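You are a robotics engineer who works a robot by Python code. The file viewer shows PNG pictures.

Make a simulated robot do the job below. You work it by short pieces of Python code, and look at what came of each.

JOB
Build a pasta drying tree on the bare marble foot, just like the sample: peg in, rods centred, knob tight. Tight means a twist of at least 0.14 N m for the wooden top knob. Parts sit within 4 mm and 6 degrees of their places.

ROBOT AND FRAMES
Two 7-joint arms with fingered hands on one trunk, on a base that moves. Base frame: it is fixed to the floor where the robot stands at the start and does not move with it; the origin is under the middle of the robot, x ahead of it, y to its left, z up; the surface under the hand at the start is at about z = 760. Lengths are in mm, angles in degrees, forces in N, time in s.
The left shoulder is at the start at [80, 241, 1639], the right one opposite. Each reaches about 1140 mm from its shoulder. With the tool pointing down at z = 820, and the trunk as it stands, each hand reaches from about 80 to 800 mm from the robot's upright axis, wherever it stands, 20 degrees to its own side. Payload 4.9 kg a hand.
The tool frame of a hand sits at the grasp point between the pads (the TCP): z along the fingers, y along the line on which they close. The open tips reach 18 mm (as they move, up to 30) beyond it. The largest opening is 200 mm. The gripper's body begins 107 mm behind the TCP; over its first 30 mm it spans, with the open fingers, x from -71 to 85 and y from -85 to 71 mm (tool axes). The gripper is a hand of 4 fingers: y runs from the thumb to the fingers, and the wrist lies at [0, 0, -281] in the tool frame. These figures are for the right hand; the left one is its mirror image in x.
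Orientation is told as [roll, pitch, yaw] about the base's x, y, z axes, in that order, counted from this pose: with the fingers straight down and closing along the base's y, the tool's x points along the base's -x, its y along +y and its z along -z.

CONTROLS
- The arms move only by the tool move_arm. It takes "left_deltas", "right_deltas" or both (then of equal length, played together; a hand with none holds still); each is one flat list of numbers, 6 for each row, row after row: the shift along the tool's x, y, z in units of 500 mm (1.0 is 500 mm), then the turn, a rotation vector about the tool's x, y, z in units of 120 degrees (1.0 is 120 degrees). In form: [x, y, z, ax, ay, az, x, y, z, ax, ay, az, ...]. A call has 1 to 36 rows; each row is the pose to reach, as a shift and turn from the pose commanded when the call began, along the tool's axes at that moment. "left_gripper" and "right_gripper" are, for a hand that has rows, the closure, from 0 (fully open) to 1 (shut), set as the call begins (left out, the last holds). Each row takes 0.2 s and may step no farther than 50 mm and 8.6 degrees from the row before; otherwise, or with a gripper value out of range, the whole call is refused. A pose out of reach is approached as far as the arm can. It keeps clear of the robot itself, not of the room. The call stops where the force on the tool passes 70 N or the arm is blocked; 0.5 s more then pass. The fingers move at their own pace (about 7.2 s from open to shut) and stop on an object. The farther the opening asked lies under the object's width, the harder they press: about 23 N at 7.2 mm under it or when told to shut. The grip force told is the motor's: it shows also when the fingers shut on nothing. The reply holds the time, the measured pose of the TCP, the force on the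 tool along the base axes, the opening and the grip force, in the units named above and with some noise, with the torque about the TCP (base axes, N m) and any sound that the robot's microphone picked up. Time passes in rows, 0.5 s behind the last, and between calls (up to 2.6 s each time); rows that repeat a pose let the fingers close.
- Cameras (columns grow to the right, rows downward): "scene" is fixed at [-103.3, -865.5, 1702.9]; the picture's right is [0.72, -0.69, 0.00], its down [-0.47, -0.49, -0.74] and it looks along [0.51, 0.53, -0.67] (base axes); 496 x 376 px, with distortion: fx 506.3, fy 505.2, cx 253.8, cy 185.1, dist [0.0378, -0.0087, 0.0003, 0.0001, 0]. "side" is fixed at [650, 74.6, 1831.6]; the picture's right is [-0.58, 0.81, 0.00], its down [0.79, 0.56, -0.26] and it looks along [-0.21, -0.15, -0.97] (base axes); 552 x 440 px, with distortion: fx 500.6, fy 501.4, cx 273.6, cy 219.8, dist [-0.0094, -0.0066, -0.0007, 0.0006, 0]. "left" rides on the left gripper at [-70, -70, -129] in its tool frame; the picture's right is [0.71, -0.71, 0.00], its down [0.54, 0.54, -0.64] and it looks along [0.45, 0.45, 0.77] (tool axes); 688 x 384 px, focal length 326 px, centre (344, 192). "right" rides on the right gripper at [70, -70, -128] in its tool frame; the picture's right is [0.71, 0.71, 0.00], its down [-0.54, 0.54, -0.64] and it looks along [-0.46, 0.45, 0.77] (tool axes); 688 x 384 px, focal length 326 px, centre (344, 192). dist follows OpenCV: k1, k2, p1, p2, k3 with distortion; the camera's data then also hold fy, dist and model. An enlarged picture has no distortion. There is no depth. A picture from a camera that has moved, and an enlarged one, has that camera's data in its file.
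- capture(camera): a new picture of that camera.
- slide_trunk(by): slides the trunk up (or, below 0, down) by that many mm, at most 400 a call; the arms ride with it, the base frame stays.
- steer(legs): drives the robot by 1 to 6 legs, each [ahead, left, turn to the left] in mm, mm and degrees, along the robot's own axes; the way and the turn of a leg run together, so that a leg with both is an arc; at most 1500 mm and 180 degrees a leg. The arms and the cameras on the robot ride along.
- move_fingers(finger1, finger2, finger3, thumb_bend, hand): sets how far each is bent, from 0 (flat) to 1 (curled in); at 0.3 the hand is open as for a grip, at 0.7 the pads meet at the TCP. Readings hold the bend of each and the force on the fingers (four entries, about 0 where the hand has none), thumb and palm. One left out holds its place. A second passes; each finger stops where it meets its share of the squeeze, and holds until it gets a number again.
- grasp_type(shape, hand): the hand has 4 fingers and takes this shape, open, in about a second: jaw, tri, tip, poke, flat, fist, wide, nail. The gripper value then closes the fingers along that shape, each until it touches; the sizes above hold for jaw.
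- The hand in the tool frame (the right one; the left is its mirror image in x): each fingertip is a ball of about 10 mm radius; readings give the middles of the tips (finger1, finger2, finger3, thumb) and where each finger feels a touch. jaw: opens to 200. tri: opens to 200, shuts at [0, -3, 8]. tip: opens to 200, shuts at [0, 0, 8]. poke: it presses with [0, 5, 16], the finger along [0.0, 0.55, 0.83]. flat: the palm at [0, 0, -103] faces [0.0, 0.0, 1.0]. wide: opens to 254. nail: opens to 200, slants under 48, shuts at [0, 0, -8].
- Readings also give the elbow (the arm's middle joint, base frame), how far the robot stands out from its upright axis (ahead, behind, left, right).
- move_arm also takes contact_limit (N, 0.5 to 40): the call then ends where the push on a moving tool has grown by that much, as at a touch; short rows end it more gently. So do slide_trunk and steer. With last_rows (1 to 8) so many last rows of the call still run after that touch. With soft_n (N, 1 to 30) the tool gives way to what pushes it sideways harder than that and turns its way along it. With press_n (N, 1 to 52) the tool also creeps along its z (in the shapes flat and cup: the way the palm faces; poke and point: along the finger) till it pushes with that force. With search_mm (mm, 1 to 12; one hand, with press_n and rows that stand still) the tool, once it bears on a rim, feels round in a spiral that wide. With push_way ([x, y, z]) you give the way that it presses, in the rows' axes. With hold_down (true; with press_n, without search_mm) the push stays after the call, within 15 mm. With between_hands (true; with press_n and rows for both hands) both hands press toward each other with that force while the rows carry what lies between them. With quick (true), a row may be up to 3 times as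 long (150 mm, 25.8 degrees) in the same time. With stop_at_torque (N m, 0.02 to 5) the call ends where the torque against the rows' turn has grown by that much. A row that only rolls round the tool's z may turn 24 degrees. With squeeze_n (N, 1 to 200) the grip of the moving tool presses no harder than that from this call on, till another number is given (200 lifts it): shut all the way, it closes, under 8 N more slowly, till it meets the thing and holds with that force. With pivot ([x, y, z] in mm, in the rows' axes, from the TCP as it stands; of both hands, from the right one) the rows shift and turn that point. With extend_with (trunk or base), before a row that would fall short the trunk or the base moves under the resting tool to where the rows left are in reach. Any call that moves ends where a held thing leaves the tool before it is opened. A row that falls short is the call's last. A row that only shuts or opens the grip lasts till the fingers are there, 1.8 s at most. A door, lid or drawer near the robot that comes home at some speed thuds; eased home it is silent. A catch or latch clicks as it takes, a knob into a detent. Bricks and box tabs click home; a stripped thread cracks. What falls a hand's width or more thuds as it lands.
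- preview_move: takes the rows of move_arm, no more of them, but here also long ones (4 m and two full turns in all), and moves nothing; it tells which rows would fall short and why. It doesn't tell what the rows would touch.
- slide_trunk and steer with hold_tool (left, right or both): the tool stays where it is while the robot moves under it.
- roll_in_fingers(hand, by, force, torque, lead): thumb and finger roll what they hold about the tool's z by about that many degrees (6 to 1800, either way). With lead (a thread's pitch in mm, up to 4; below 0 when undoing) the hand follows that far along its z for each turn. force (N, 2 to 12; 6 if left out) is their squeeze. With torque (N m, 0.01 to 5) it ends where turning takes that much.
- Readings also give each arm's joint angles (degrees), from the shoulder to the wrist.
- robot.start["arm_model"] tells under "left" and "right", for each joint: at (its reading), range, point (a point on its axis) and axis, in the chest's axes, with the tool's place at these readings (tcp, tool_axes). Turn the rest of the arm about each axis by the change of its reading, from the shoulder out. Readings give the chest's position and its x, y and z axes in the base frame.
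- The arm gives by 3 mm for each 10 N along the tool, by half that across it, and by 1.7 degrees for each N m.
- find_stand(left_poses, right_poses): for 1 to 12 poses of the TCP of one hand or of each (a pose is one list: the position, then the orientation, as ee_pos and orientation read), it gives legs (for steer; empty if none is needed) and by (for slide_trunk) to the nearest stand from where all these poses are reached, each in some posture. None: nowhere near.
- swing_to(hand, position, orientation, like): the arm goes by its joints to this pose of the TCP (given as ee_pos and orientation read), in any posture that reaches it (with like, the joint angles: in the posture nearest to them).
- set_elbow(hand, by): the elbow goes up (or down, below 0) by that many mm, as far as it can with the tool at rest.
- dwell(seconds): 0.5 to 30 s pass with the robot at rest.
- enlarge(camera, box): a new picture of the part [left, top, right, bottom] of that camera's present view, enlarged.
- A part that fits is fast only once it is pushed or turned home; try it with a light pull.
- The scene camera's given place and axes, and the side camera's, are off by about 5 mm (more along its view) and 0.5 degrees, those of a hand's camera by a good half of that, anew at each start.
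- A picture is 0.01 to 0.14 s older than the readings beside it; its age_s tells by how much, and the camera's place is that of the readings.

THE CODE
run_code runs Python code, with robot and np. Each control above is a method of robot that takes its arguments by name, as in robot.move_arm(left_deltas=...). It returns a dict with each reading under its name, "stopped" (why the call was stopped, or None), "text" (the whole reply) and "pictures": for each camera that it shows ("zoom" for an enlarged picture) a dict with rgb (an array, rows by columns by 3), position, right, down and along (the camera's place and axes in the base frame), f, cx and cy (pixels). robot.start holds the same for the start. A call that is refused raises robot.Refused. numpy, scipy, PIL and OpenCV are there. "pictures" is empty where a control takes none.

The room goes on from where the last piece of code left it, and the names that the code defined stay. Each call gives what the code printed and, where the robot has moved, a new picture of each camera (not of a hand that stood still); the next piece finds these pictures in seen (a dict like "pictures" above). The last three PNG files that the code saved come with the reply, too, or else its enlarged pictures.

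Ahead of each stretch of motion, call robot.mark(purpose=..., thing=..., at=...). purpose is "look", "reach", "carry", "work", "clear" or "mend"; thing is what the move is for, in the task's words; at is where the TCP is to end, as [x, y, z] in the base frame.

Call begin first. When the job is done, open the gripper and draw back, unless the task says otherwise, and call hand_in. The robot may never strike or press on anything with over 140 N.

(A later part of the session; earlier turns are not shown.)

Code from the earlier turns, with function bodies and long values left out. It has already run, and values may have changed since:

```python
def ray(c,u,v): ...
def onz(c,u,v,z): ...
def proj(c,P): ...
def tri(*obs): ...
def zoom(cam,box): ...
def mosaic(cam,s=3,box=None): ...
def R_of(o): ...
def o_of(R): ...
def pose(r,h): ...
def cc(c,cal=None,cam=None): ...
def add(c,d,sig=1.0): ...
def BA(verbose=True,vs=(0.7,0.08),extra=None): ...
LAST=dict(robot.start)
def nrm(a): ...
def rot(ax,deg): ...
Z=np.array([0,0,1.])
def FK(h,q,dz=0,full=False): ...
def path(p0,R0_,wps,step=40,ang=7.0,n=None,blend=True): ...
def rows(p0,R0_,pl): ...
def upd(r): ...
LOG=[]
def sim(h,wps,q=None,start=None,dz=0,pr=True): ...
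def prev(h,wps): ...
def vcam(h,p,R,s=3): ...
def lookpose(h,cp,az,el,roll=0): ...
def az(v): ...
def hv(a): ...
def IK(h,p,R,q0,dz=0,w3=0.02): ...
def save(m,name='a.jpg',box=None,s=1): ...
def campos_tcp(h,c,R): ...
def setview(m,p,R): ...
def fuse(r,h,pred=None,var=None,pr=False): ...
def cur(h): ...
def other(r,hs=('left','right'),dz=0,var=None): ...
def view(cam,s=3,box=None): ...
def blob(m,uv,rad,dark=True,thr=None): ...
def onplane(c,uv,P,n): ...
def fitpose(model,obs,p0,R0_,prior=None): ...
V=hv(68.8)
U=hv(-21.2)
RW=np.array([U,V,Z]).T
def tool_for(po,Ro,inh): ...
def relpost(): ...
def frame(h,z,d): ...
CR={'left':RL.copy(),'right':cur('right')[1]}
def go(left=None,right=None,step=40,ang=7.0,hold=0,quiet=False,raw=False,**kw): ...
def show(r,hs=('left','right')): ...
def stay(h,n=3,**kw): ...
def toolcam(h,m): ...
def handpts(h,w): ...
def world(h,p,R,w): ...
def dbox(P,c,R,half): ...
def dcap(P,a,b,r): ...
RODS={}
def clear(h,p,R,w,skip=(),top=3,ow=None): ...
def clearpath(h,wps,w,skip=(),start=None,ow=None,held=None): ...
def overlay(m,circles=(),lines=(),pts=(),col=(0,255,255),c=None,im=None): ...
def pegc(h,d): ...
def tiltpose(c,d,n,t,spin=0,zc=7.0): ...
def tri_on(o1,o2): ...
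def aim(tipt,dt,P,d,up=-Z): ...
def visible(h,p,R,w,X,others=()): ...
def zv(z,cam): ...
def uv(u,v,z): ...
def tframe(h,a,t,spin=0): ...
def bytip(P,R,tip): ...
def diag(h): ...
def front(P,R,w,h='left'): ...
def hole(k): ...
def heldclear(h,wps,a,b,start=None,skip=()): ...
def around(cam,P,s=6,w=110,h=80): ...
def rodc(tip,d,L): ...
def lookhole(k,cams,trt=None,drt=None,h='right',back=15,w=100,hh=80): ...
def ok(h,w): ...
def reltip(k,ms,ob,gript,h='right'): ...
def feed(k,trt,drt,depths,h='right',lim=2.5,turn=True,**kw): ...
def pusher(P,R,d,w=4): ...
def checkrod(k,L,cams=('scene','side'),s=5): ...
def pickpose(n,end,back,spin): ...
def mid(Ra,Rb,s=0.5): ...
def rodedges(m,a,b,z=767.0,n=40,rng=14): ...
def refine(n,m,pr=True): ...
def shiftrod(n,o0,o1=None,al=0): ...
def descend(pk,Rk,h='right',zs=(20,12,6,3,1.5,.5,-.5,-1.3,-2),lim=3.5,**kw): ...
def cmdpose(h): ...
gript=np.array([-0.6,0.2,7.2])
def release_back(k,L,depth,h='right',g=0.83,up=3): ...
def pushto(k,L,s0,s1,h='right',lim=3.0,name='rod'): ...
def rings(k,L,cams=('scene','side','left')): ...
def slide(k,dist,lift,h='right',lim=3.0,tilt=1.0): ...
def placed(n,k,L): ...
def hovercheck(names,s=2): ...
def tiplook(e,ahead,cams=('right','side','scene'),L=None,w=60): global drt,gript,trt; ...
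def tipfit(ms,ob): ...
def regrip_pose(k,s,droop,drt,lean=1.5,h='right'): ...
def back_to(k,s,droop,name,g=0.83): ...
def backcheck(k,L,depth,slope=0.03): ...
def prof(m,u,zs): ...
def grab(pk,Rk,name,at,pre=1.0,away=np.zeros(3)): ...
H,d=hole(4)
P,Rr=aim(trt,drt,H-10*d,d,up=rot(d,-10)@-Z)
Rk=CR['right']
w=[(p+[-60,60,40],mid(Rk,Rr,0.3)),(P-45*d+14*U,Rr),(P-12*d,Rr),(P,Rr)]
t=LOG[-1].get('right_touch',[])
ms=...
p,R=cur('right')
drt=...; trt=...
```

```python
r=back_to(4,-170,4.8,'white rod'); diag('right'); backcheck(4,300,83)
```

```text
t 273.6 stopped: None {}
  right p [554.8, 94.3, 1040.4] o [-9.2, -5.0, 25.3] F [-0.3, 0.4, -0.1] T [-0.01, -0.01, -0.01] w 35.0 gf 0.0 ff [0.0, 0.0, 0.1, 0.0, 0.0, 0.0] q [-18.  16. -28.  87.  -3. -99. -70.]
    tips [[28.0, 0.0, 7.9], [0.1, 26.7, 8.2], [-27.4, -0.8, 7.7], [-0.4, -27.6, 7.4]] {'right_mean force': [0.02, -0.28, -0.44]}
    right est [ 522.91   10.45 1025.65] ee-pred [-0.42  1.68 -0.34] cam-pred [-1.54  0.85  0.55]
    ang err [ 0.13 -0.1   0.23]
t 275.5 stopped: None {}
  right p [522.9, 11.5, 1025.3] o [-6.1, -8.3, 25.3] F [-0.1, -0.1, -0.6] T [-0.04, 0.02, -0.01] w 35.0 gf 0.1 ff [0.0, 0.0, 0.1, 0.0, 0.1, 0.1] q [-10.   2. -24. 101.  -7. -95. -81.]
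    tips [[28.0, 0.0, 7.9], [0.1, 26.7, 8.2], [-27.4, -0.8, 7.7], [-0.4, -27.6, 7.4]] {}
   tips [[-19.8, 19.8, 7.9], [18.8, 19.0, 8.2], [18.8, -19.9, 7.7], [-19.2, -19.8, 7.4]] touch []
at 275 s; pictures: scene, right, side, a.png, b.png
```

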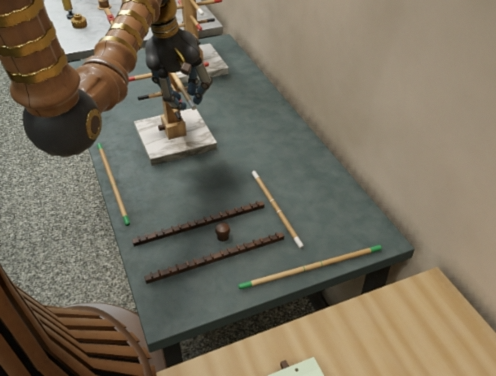

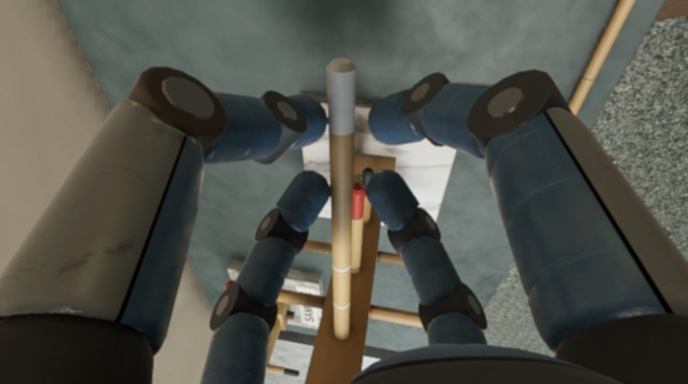

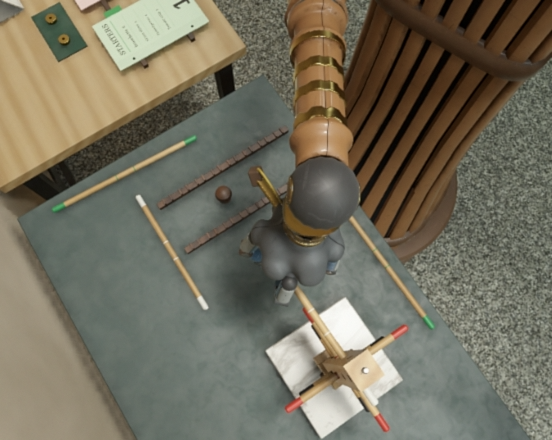

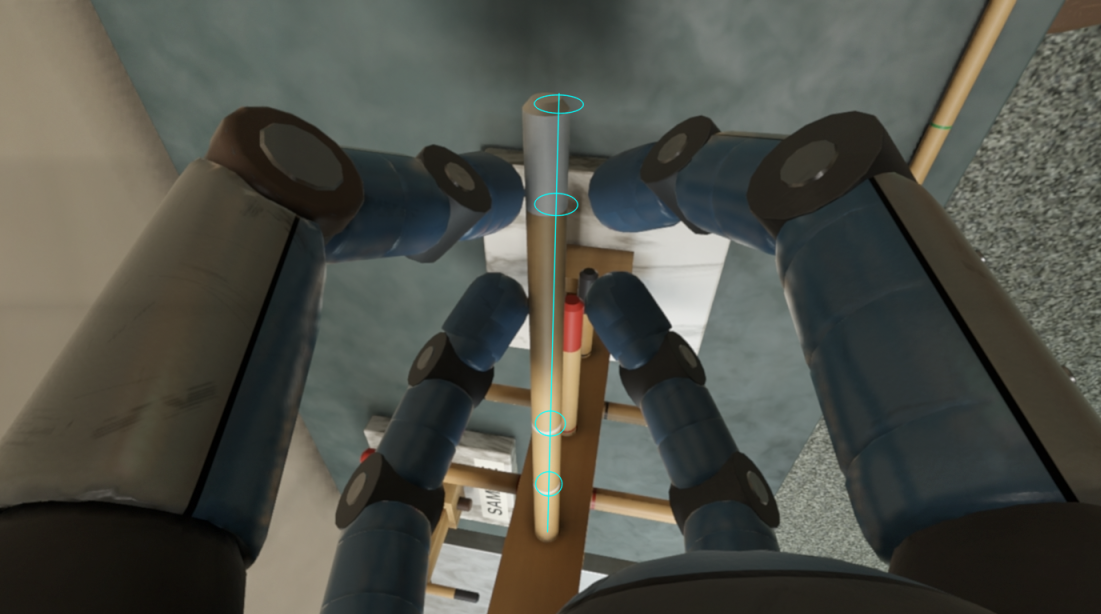

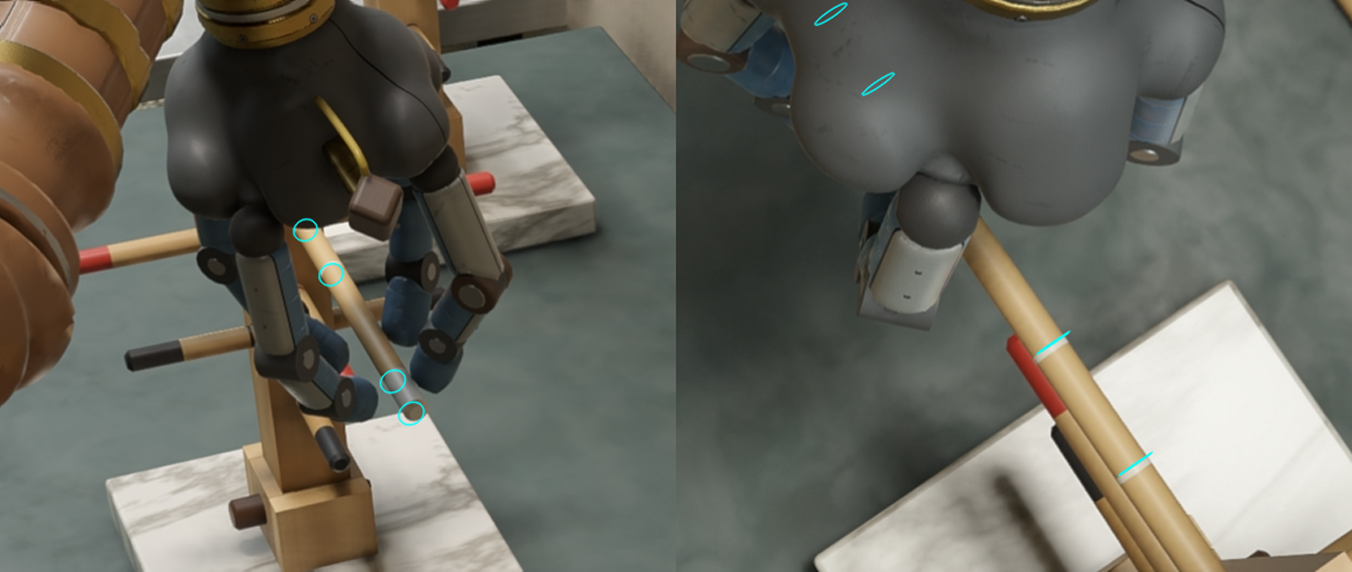

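```python
def finish(k,L,dist,name,cams=('right','side','left'),lift=3.3):
    H,d=hole(k)
    robot.mark(purpose='work',thing=name,at=(cur('right')[0]+dist*d+3*Z).round().tolist())
    r=stay('right',2,right_gripper=1.0,squeeze_n=5); diag('right')
    t=LOG[-1].get('right_touch',[])
    if len(t)==4 and all(x is not None and 2<x[2]<11 for x in t):
        r=slide(k,dist,lift)
        checkrod(k,L,('scene','side'),4); rings(k,L,cams)
finish(4,300,87.6,'white rod')
```

```text
t 276.9 stopped: None {}
  right p [522.8, 11.5, 1025.3] o [-6.3, -8.2, 25.2] F [0.7, 0.5, -0.3] T [-0.02, 0.01, -0.01] w 20.9 gf 5.1 ff [3.8, 4.3, 3.0, 0.0, 5.0, 0.0] q [-10.   2. -25. 101.  -7. -95. -81.]
    tips [[19.1, 0.8, 6.7], [1.9, 17.1, 8.3], [-20.0, -0.9, 6.1], [0.1, -18.3, 7.0]] {'right_mean force': [-0.01, -0.06, 0.01], 'right_touch': [[12.6, -3.4, 5.8], [-4.3, 12.6, 8.8], [-12.5, 5.4, 7.6], [5.7, -13.1, 7.9]]}
   tips [[-12.9, 14.1, 6.7], [10.7, 13.4, 8.3], [13.5, -14.8, 6.1], [-13.0, -12.9, 7.0]] touch [[-11.3, 6.5, 5.8], [12.0, 5.9, 8.8], [12.7, -5.0, 7.6], [-13.3, -5.2, 7.9]]
    right est [ 554.58   92.02 1029.6 ] ee-pred [ 0.66 -0.69  1.01] cam-pred [-0.21 -0.49  1.36]
    ang err [ 0.11  0.12 -0.01]
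t 281.4 stopped: None {}
  right p [555.1, 91.6, 1030.1] o [-6.7, -7.4, 25.2] F [0.0, 0.7, -0.2] T [-0.03, 0.0, -0.03] w 20.9 gf 5.2 ff [5.3, 4.8, 4.2, 0.0, 5.8, 0.0] q [-16.  13. -28.  89.  -3. -96. -72.]
    tips [[19.3, 1.2, 7.2], [0.5, 18.0, 6.8], [-19.0, 0.3, 7.5], [-0.4, -18.4, 7.4]] {'right_touch': [[13.4, -5.6, 7.5], [-4.2, 12.4, 8.6], [-13.8, 5.4, 7.1], [4.6, -13.2, 7.1]]}
   tips [[-12.8, 14.5, 7.2], [12.4, 13.1, 6.8], [13.6, -13.2, 7.5], [-12.7, -13.3, 7.4]] touch [[-13.4, 5.5, 7.5], [11.7, 5.8, 8.6], [13.6, -5.9, 7.1], [-12.6, -6.1, 7.1]]
moved 87.40249223984745
at 281 s; pictures: scene, right, side, a.png, b.png
```

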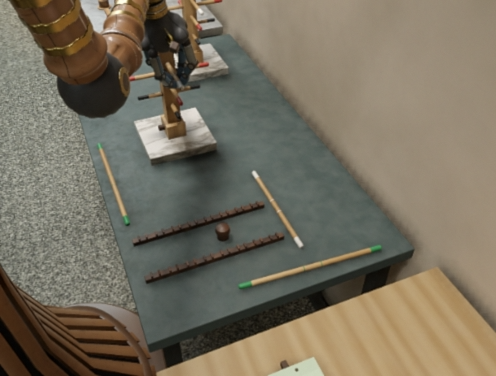

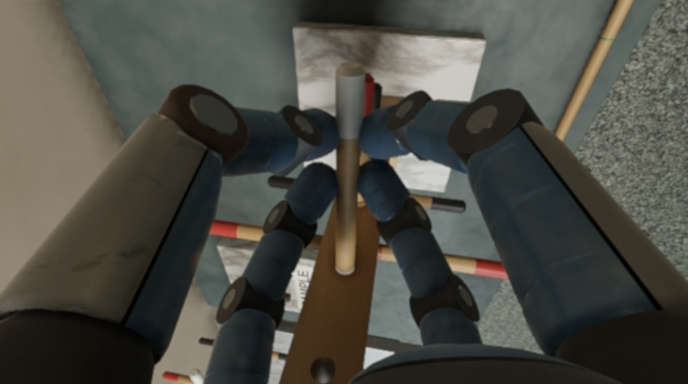

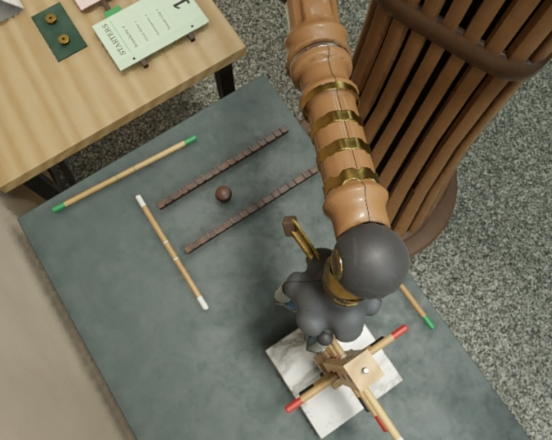

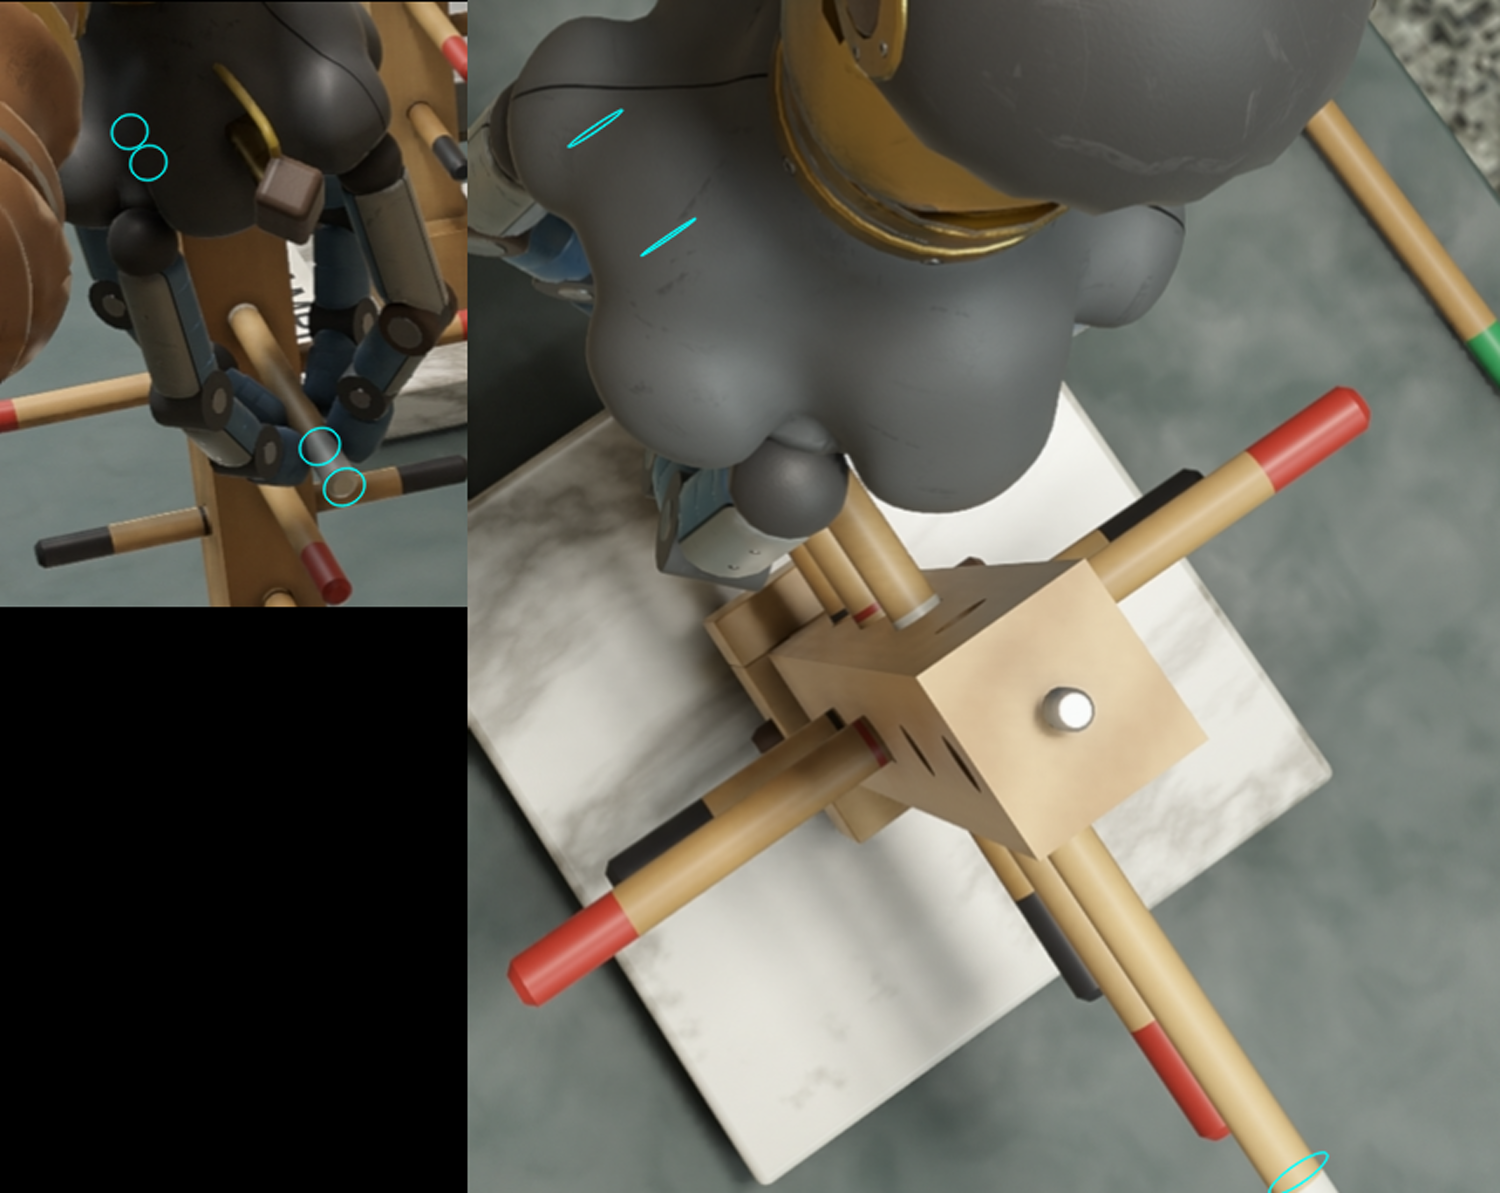

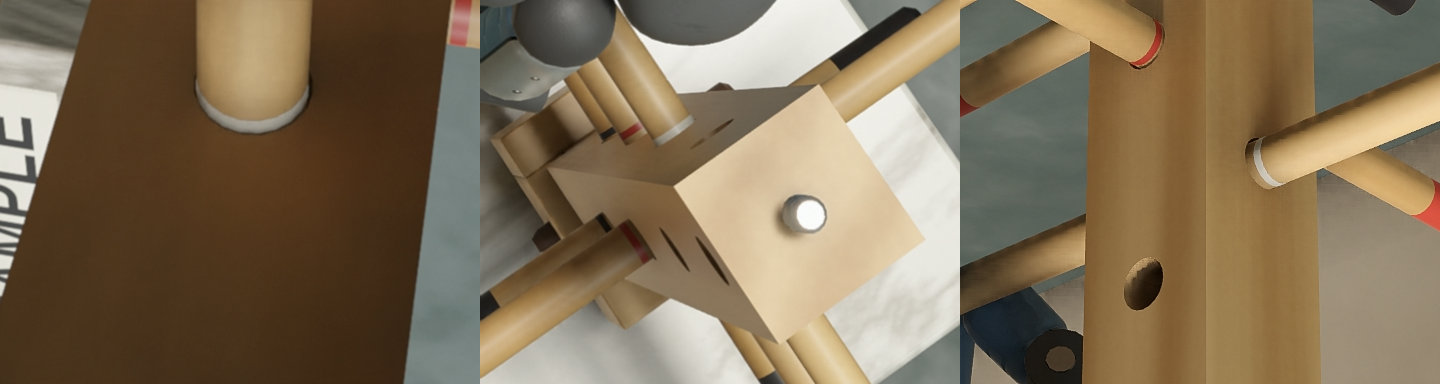

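```python
placed('W2',4,300)
print(LAST['left_elbow'], cur('left')[0]-281*cur('left')[1][:,2])
m=around('side',(RODS['W1'][0]+RODS['W1'][1])/2,5,110,140); refine('W1',m)
p,R=cur('right'); Rr=CR['right']
pk,Rk,e=pickpose('W1',0,135,0); print(pk,o_of(Rk))
w=[(p-22*Rr[:,2]-8*V,Rr),(p+32*Z-80*V,Rr),(p-170*V-20*Z+30*U,Rk),(pk+80*Z-10*U+15*V,Rk),(pk+28*Z,Rk)]
clearpath('right',w,36); q=sim('right',w+[(pk,Rk)]); ok('right',w+[(pk-3*Z,Rk)])
H,d=hole(5); t0=np.array([0,0,12.])+164*(Rk.T@e); d0=nrm(t0-gript)
P,R5=aim(t0,d0,H-10*d,d,up=rot(d,10)@-Z)
w2=[(pk+[-30,30,130],mid(Rk,R5,0.15)),(np.array([420,40,1060.]),mid(Rk,R5,0.8)),(P-35*d-40*V+4*Z,R5),(P-12*d,R5),(P,R5)]
st=(pk+30*Z,Rk)
clearpath('right',w2,16,start=st,skip=('W1',)); heldclear('right',w2,t0,t0-300*d0,start=st,skip=('W1',)); sim('right',w2+[(P+95*d,R5)],q=q,start=st); save(m,'a.png',s=0.5)
```

```text
[-9.6, 553.9, 1387.6] [ 406.89  574.41 1431.43]
W1 side edges 39 s 34.0 266.0 offset ends [ 0.05 -0.99] rms 0.03 width 12.6
[ 591.93 -245.03  779.5 ] [ 0.    0.   23.75]
  clear right [(2.0, 'W2', 'dist'), (12.7, 'rail1', 'dist'), (17.6, 'post', 'palm'), (20.1, 'W1', 'dist'), (29.0, 'table', 'dist')]
  sim right [ 548.   86. 1051.] q [-16.  13. -27.  92.  -3. -99. -73.] err 0.0 elbow [ 202. -182. 1271.]
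  sim right [ 526.   17. 1062.] q [ -13.    5.  -22.  103.   -6. -101.  -81.] err 0.0 elbow [ 148. -205. 1256.]
  sim right [ 521.  -77. 1010.] q [  -6.    2.  -14.   99.    1. -101.  -93.] err 0.0 elbow [ 134. -221. 1254.]
  sim right [ 588. -227.  860.] q [   3.    9.   -5.   69.    1.  -78. -112.] err 0.0 elbow [ 192. -239. 1265.]
  sim right [ 592. -245.  808.] q [   3.   13.   -4.   56.    1.  -69. -114.] err 0.0 elbow [ 220. -243. 1273.]
  sim right [ 592. -245.  780.] q [   3.   16.   -4.   48.    1.  -64. -114.] err 0.0 elbow [ 240. -243. 1280.]
  clear right [(22.7, 'rail1', 'dist'), (35.9, 'table', 'dist'), (57.5, 'W2', 'prox'), (64.0, 'rail0', 'dist'), (81.2, 'R1', 'dist')]
  held [('post', 3.6), ('W2', 12.2), ('rail0', 20.2), ('rail1', 22.7), ('table', 26.4)]
  sim right [ 562. -215.  910.] q [  2.   5.  -4.  82.   2. -87. -98.] err 0.0 elbow [ 156. -237. 1257.]
  sim right [ 420.   40. 1060.] q [ -15.   -5.  -19.  112.    6. -103.   -7.] err 0.0 elbow [  79. -224. 1250.]
  sim right [ 365.  229. 1076.] q [-31.   8. -29. 102.   7. -99.  37.] err 0.0 elbow [ 153. -170. 1261.]
  sim right [ 401.  258. 1072.] q [-33.  14. -27.  94.  10. -96.  38.] err 0.0 elbow [ 189. -145. 1273.]
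  sim right [ 412.  254. 1072.] q [-32.  14. -26.  94.  10. -96.  36.] err 0.0 elbow [ 192. -144. 1274.]
  sim right [ 500.  220. 1072.] q [-29.  18. -21.  88.  11. -95.  27.] err 0.0 elbow [ 225. -141. 1285.]
at 281 s; pictures: scene, side, a.png
```

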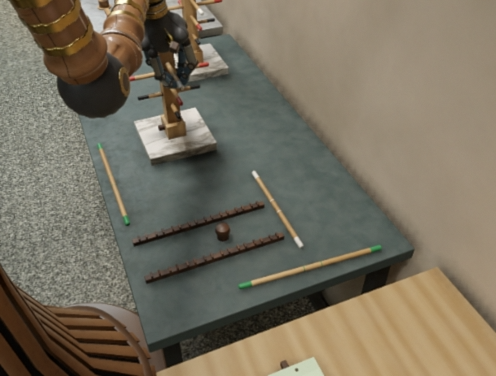

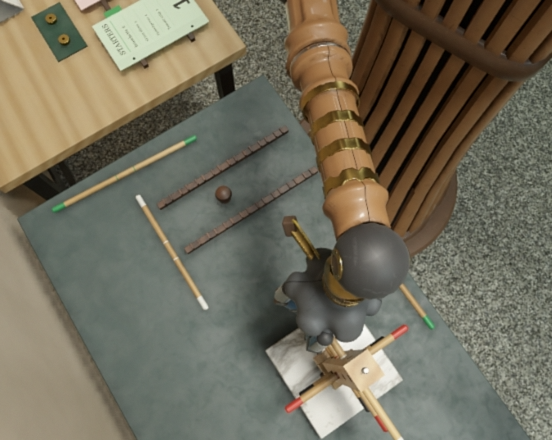

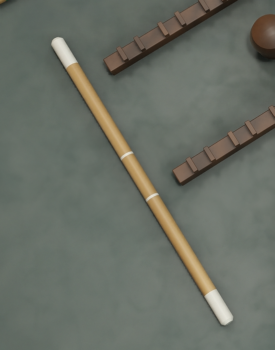

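```python
shiftrod('W1',0,-1.0)
pk,Rk,e=pickpose('W1',0,132,0); print(clear('right',pk,Rk,35))
w=[(p-22*Rr[:,2]-8*V,Rr),(p+32*Z-80*V,Rr),(p-170*V-20*Z+30*U,Rk),(pk+80*Z-4*U+12*V,Rk),(pk+28*Z,Rk)]
robot.mark(purpose='clear',thing='white rod',at=w[1][0].round().tolist())
stay('right',1,right_gripper=0.83,squeeze_n=200)
robot.mark(purpose='reach',thing='second white rod',at=pk.round().tolist())
r=go(right=w,step=42); diag('right')
m=hovercheck(['W1']); print(cmdpose('right'))
```

```text
[(-5.5, 'rail1', 'dist'), (1.0, 'table', 'dist'), (2.7, 'W1', 'dist')]
t 282.6 stopped: None {}
  right p [555.3, 91.7, 1030.3] o [-6.7, -7.5, 25.2] F [-1.0, -0.5, -0.5] T [-0.01, 0.0, -0.01] w 34.6 gf 0.0 ff [0.1, 0.1, 0.1, 0.0, 0.1, 0.0] q [-16.  13. -28.  89.  -3. -96. -72.]
    tips [[26.0, 0.3, 7.9], [1.5, 25.6, 7.5], [-26.2, 0.1, 8.5], [-0.8, -26.1, 8.3]] {'right_mean force': [0.24, 0.11, -0.09]}
    right est [ 590.   -248.36  808.37] ee-pred [-1.55 -0.21  1.1 ] cam-pred [-1.44 -0.8   0.98]
    ang err [-0.04  0.09  0.04]
t 285.9 stopped: None {}
  right p [589.7, -248.2, 808.6] o [0.0, 0.1, 23.6] F [-0.9, -1.0, -0.1] T [0.0, -0.04, -0.02] w 34.9 gf 0.0 ff [0.1, 0.0, 0.0, 0.1, 0.0, 0.0] q [   8.   12.   -9.   58.    2.  -70. -113.]
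    tips [[26.7, -0.5, 8.0], [-0.6, 26.6, 8.6], [-26.2, 0.1, 8.5], [0.1, -27.0, 7.6]] {}
   tips [[-19.2, 18.5, 8.0], [19.2, 18.4, 8.6], [18.6, -18.5, 8.5], [-19.2, -19.0, 7.6]] touch []
W1 right edges 32 s 76.0 266.0 offset ends [0.32 0.05] rms 0.04 width 12.2
[ 590.17 -248.07  807.17]
at 286 s; pictures: scene, right, side, a.png
```

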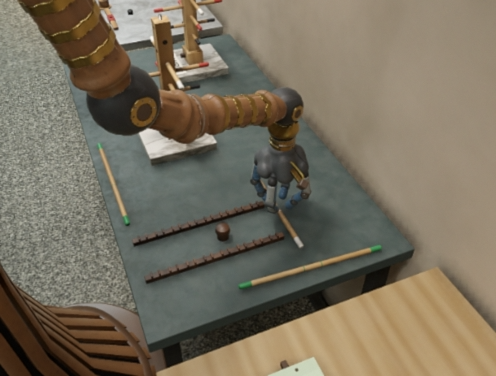

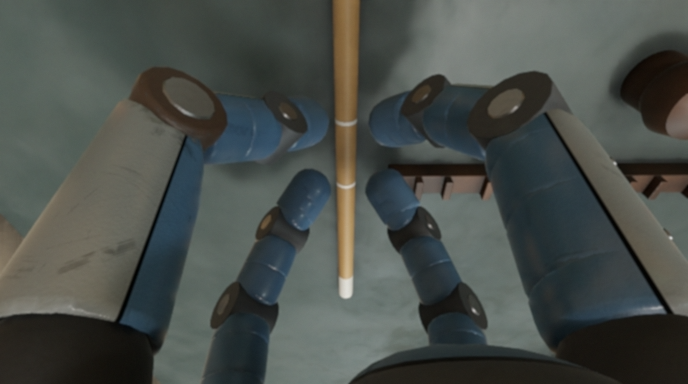

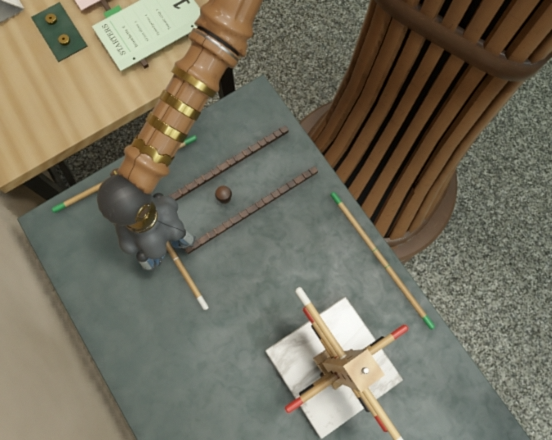

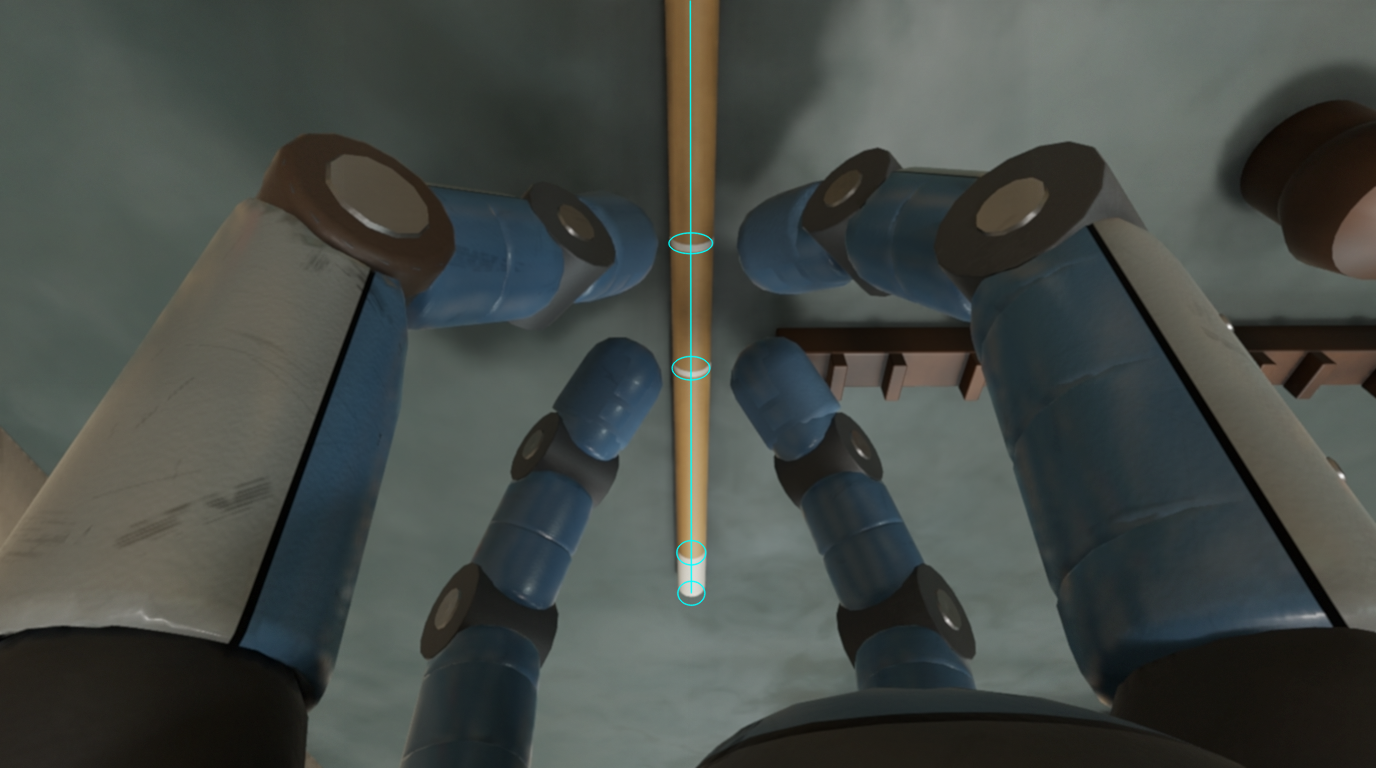

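```python
a,b=RODS['W1']; l=np.cross(Z,e)
c0=onz(cc(m),776,329,761); print('corner',(c0-a)@e,(c0-a)@l)
for px,z in(((900,352),771),((900,352),773),((930,387),772),((836,400),777),((836,367),777)):
    c_=onz(cc(m),*px,z); print(px,z,(c_-a)@e,(c_-a)@l)
s0,l0=(c0-a)@e,(c0-a)@l
for back in (132,128,124,120):
    pk,Rk,e=pickpose('W1',0,back,0); P_,rad,lab=world('right',pk,Rk,35)
    C=a+(s0+8)*e+(l0+50)*l; C[2]=767
    C2=a+(s0+8)*e+(l0+62)*l; C2[2]=769.5
    print(back,(dbox(P_,C,np.array([e,l,Z]).T,[8,50,6])-rad).min(),(dbox(P_,C2,np.array([e,l,Z]).T,[8,50,8.5])-rad).min(),clear('right',pk,Rk,35))
print(RW)
```

```text
corner 162.25957575884647 27.225187179634194
(900, 352) 771 164.04746578351333 64.4682430964974
(900, 352) 773 162.52507759811587 63.65406228318598
(930, 387) 772 177.3856103854931 76.53666205607914
(836, 400) 777 178.32869484788702 45.74618653391779
(836, 367) 777 165.04934805882206 43.862816632878655
132 -0.38800152574666846 3.6211611210768204 [(-5.5, 'rail1', 'dist'), (1.0, 'table', 'dist'), (2.7, 'W1', 'dist')]
128 2.284259590177859 4.654063496728096 [(-2.8, 'rail1', 'dist'), (1.0, 'table', 'dist'), (2.7, 'W1', 'dist')]
124 5.25357684122628 6.534911179794609 [(0.2, 'rail1', 'dist'), (1.0, 'table', 'dist'), (2.7, 'W1', 'dist')]
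120 8.593008125554956 8.881828644989035 [(1.0, 'table', 'dist'), (2.7, 'W1', 'dist'), (3.5, 'rail1', 'dist')]
[[ 0.93  0.36  0.  ]
 [-0.36  0.93  0.  ]
 [ 0.    0.    1.  ]]
at 286 s; pictures: none, as the robot has not moved
```

```python
pk,Rk,e=pickpose('W1',0,126,0)
H,d=hole(5)
if grab(pk,Rk,'second white rod',H-80*d+15*Z): ms=tiplook(e,173)
```

```text
right est [ 591.27 -254.87  779.1 ] ee-pred [ 1.94 -1.23  2.3 ] cam-pred [ 2.65 -1.43  2.58]
    ang err [-0.09 -0.04  0.04]
t 288.6 stopped: stopped in row 10 (right hand): the force on the tool changed by as much as was asked; the commanded pose now lies on the row's line, as far along as the tool got {'stopped in row 10 (right hand)': "the force on the tool changed by as much as was asked; the commanded pose now lies on the row's line, as far along as the tool got"}
  right p [591.0, -254.8, 779.0] o [-0.1, 0.0, 23.6] F [-0.4, 0.1, 1.3] T [-0.03, 0.02, 0.0] w 34.3 gf 0.0 ff [0.0, 0.8, 0.0, 0.0, 0.5, 0.0] q [   8.   15.   -9.   50.    3.  -64. -113.]
    tips [[26.3, -0.1, 8.1], [-0.6, 26.6, 8.6], [-26.9, -0.5, 8.4], [0.1, -27.0, 7.6]] {'right_touch': [None, [-0.6, 24.8, 19.8], None, [-0.2, -28.5, 20.5]]}
   tips [[-18.7, 18.5, 8.1], [19.2, 18.4, 8.6], [18.7, -19.4, 8.4], [-19.2, -19.0, 7.6]] touch [None, [18.0, 17.1, 19.8], None, [-20.0, -20.3, 20.5]]
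t 290.5 stopped: None {}
  right p [590.1, -254.0, 779.9] o [-0.1, 0.0, 23.7] F [-0.7, -1.5, 5.6] T [0.02, 0.02, 0.0] w 13.5 gf 4.6 ff [5.0, 5.1, 3.3, 0.0, 6.7, 0.0] q [   8.   15.   -9.   50.    3.  -64. -114.]
    tips [[15.2, 1.8, 7.1], [1.7, 14.7, 6.9], [-14.3, -1.0, 6.0], [-0.3, -16.0, 7.4]] {'right_mean force': [-0.17, -0.28, 5.16], 'right_touch': [[11.2, -2.2, 10.6], [-2.0, 9.7, 11.0], [-9.2, 2.9, 11.4], [5.2, -10.6, 10.6]]}
   tips [[-9.5, 12.0, 7.1], [9.2, 11.6, 6.9], [9.4, -10.8, 6.0], [-11.1, -11.5, 7.4]] touch [[-9.5, 6.4, 10.6], [8.3, 5.4, 11.0], [8.6, -4.5, 11.4], [-11.2, -3.8, 10.6]]
    right est [ 589.58 -253.8   807.22] ee-pred [-1.45  1.6  -1.8 ] cam-pred [-1.24  0.8  -0.42]
    ang err [-0.04 -0.02  0.01]
t 292.2 stopped: None {}
  right p [589.1, -253.1, 806.3] o [-0.1, 0.0, 23.6] F [-0.7, -0.7, -0.2] T [0.01, 0.01, -0.01] w 12.7 gf 9.6 ff [6.6, 7.1, 6.4, 0.0, 7.3, 0.0] q [   8.   12.   -9.   58.    2.  -70. -114.]
    tips [[15.2, 1.8, 7.1], [2.1, 13.7, 6.2], [-13.8, -1.7, 7.2], [0.5, -13.5, 6.5]] {'right_touch': [[11.6, -2.7, 16.3], [-2.3, 10.9, 14.8], [-10.9, 2.8, 15.3], [3.0, -10.3, 12.9]]}
   tips [[-9.5, 12.0, 7.1], [8.2, 11.2, 6.2], [8.6, -11.0, 7.2], [-9.9, -9.2, 6.5]] touch [[-10.1, 6.3, 16.3], [9.3, 6.1, 14.8], [9.7, -5.7, 15.3], [-9.4, -5.2, 12.9]]
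right [185.18 228.39] [185.56 121.22]
side [203.8  215.45] [162.67 148.21]
scene [173.77 166.88] [197.24 202.74]
at 292 s; pictures: scene, right, side, a.png
```

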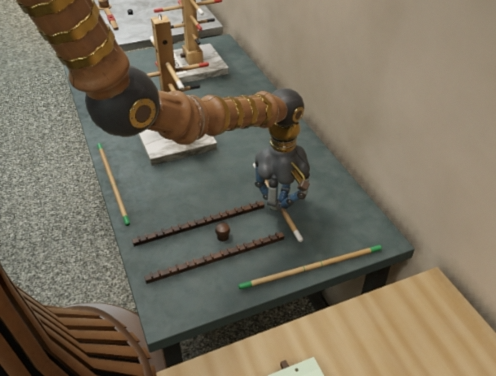

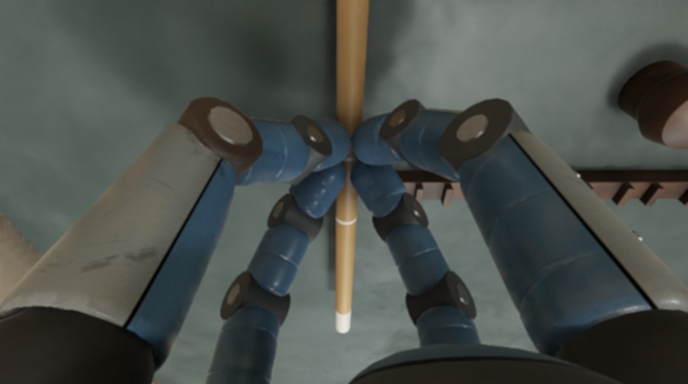

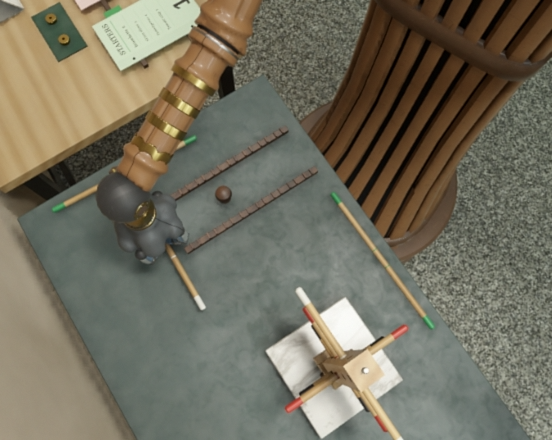

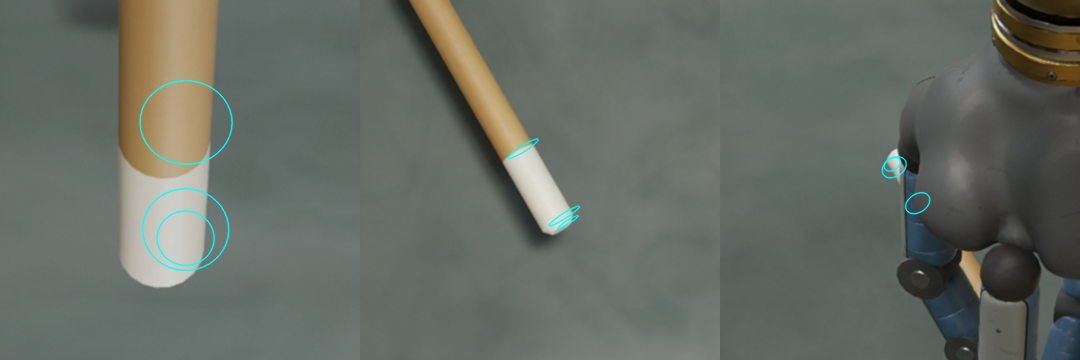

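```python
gript=np.array([0,0,17.])
trt,drt=tipfit(ms,{'right':{2.5:(161.5,247),30:(164,136)},'side':{2.5:(195,222),30:(157,153)},'scene':{2.5:(177,160)}})
RODS.pop('W1',None)
H,d=hole(5); p,R=cur('right'); Rk=CR['right']
P,R5=aim(trt,drt,H-11*d,d,up=rot(d,8)@-Z)
w=[(p+[-40,35,100],mid(Rk,R5,0.15)),(np.array([400,30,1065.]),mid(Rk,R5,0.8)),(P-35*d-45*V+10*Z,R5),(P-12*d,R5),(P,R5)]
clearpath('right',w,16); heldclear('right',w,trt,trt-300*drt); ok('right',w)
r=go(right=w,step=28,ang=6); diag('right')
ms=lookhole(5,('right','left','scene'),trt,drt,w=70,hh=70)
```

```text
T [656.01 -93.17 793.58] len 173.86828469130612 dir [0.38 0.92 0.02] res mm [ 0.3  0.   0.3  0.2  0.5 -0.1 -0.1  0.2  1.   0.2]
  clear right [(25.3, 'rail1', 'dist'), (33.4, 'table', 'dist'), (55.3, 'rail0', 'dist'), (73.5, 'W2', 'prox'), (78.0, 'hand', 'palm')]
  held [('post', 4.6), ('rail0', 17.5), ('W2', 17.6), ('rail1', 21.5), ('table', 23.9)]
    right est [ 402.53  258.72 1075.02] ee-pred [0.05 1.26 1.47] cam-pred [ 1.81 -0.84  2.18]
    ang err [-0.09 -0.12 -0.11]
t 298.3 stopped: None {}
  right p [401.9, 259.6, 1074.9] o [4.9, 6.4, -64.9] F [-0.3, 0.5, 0.1] T [-0.03, 0.05, 0.0] w 12.6 gf 9.2 ff [6.7, 6.9, 6.6, 0.0, 7.3, 0.1] q [-23.  17. -41.  93.  13. -98.  41.]
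    tips [[15.2, 1.8, 7.1], [2.1, 13.7, 6.2], [-13.8, -1.7, 7.2], [0.5, -13.5, 6.5]] {'right_touch': [[11.8, -1.6, 15.9], [-2.5, 11.0, 15.4], [-10.0, 2.3, 14.6], [2.7, -10.4, 12.9]]}
   tips [[-9.5, 12.0, 7.1], [8.2, 11.2, 6.2], [8.6, -11.0, 7.2], [-9.9, -9.2, 6.5]] touch [[-9.5, 7.2, 15.9], [9.5, 6.0, 15.4], [8.7, -5.4, 14.6], [-9.3, -5.4, 12.9]]
right hole [212.6 269. ] last circle [217.2 235.3] cap [219.9 125.2]
left hole [256.7 233.5] last circle [217.5 224.4] cap [127.4 186.3]
scene hole [246.3 209. ] last circle [216.8 209.9] cap [155.1 221.5]
at 298 s; pictures: scene, right, side, a.png
```

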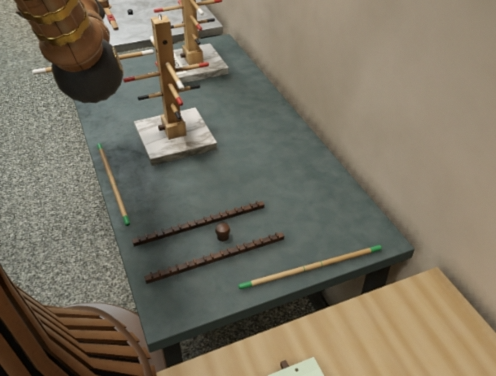

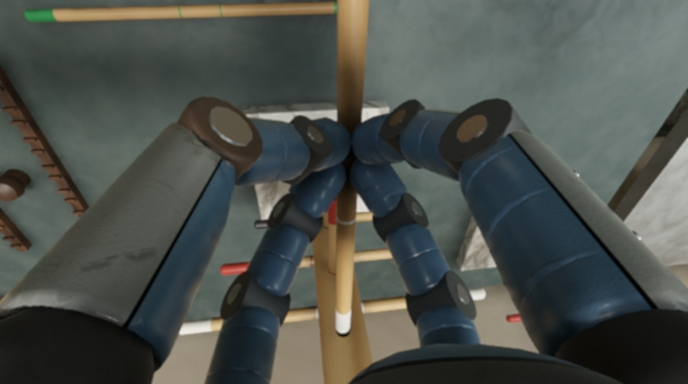

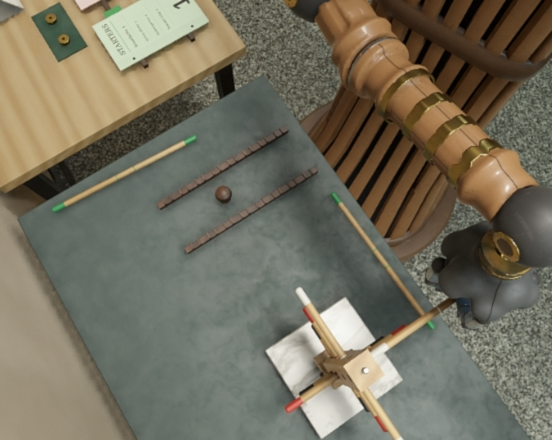

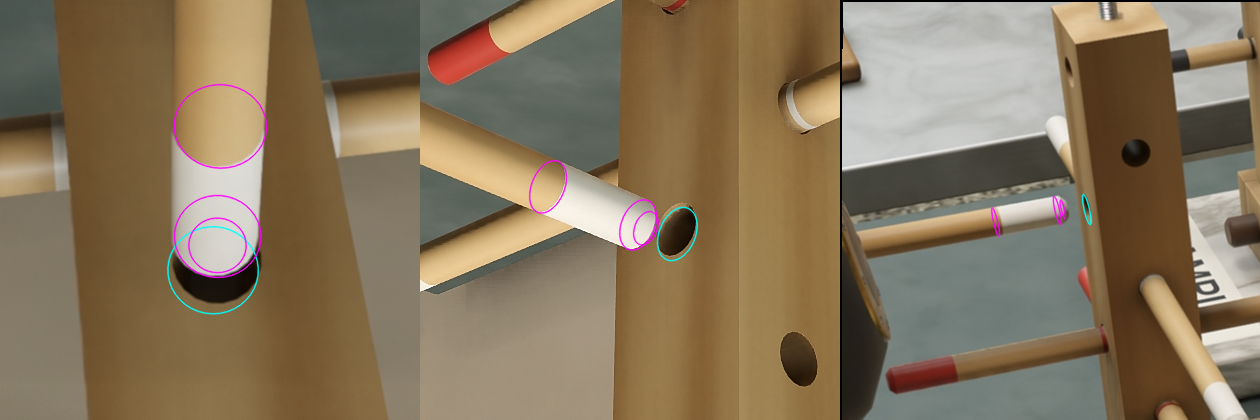

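```python
trt,drt=reltip(5,ms,{'right':((217,259.5),{2.5:(215.5,235),30:(218.5,125)}),'left':((256.5,229),{2.5:(217,224.5),30:(127,186)}),'scene':((248,208),{2.5:(221,209),30:(158,220)})},gript)
p,R=cur('right'); print(clear('right',H+93*d-R@trt,R,35))
r=feed(5,trt,drt,[-7,-4.5,-2,0,2,5]+list(np.arange(10,91,5))+[93],turn=False)
```

```text
tip-hole (along,left,up) [-9.61 -0.8   2.79] dir [-0.46  0.39] len 174.7 res [-0.2 -0.1  0.1 -0.7 -0.1  0.5  0.2  0.3 -0.1 -0.6  0.7 -0.2]
[(25.0, 'post', 'prox'), (34.0, 'stud', 'palm'), (54.3, 'R1', 'dist')]
    right est [ 499.14  222.31 1071.29] ee-pred [ 1.92  0.04 -1.57] cam-pred [-0.12 -0.26 -0.06]
    ang err [ 0.02 -0.05 -0.09]
t 303.4 stopped: None {}
  right p [500.4, 222.4, 1070.3] o [4.9, 6.5, -64.9] F [0.3, 1.0, -0.7] T [0.04, 0.01, 0.0] w 12.6 gf 9.0 ff [6.7, 7.0, 6.5, 0.0, 7.5, 0.1] q [-17.  21. -39.  87.  16. -96.  33.]
    tips [[15.2, 1.8, 7.1], [2.1, 13.7, 6.2], [-13.8, -1.7, 7.2], [0.5, -13.5, 6.5]] {'right_touch': [[11.7, -1.9, 15.8], [-2.0, 9.6, 15.1], [-10.6, 2.4, 14.3], [3.3, -9.8, 13.1]]}
   tips [[-9.5, 12.0, 7.1], [8.2, 11.2, 6.2], [8.6, -11.0, 7.2], [-9.9, -9.2, 6.5]] touch [[-9.6, 6.9, 15.8], [8.2, 5.4, 15.1], [9.2, -5.8, 14.3], [-9.3, -4.6, 13.1]]
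tip now [93.62  0.21 -1.12] dir [-0.46  0.12]
at 303 s; pictures: scene, right, side
```

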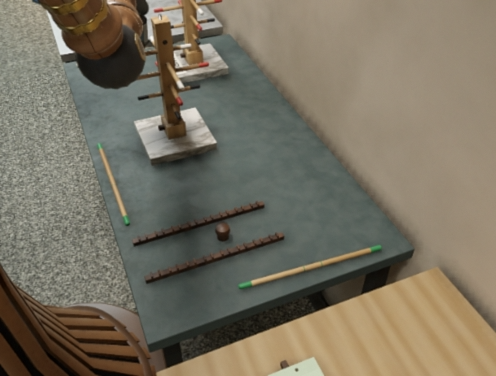

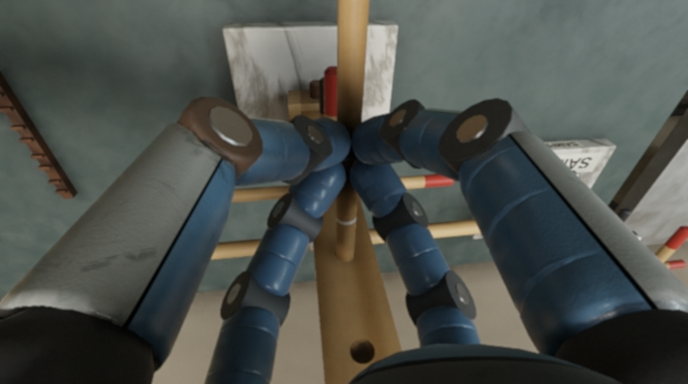

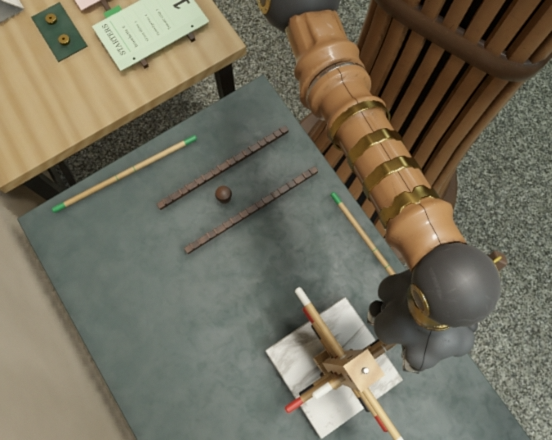

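```python
r=back_to(5,-152,4.8,'second white rod'); diag('right'); backcheck(5,300,93)
```

```text
t 304.4 stopped: None {}
  right p [500.0, 222.5, 1070.3] o [5.0, 6.4, -64.9] F [-0.2, -0.7, -0.5] T [0.06, -0.02, -0.01] w 34.9 gf 0.1 ff [0.0, 0.0, 0.1, 0.0, 0.0, 0.0] q [-17.  21. -39.  87.  16. -96.  33.]
    tips [[27.5, -0.2, 7.9], [-0.4, 26.6, 8.5], [-26.8, -0.5, 7.7], [0.3, -27.1, 8.1]] {'right_mean force': [0.01, 0.29, -0.33]}
    right est [ 432.49  247.57 1058.39] ee-pred [-0.07 -1.15 -0.32] cam-pred [ 0.26 -0.46 -0.81]
    ang err [ 0.13  0.28 -0.31]
t 306.1 stopped: None {}
  right p [432.4, 246.8, 1058.3] o [6.5, 4.8, -64.8] F [0.1, -0.5, 0.7] T [-0.01, 0.02, 0.02] w 34.9 gf 0.0 ff [0.0, 0.0, 0.0, 0.1, 0.0, 0.0] q [-21.  18. -42.  90.  12. -95.  39.]
    tips [[27.5, -0.2, 7.9], [-0.4, 26.6, 8.5], [-26.8, -0.5, 7.7], [0.3, -27.1, 8.1]] {}
   tips [[-19.6, 19.3, 7.9], [19.1, 18.5, 8.5], [18.6, -19.3, 7.7], [-19.4, -19.0, 8.1]] touch []
at 306 s; pictures: scene, right, side, a.png, b.png
```

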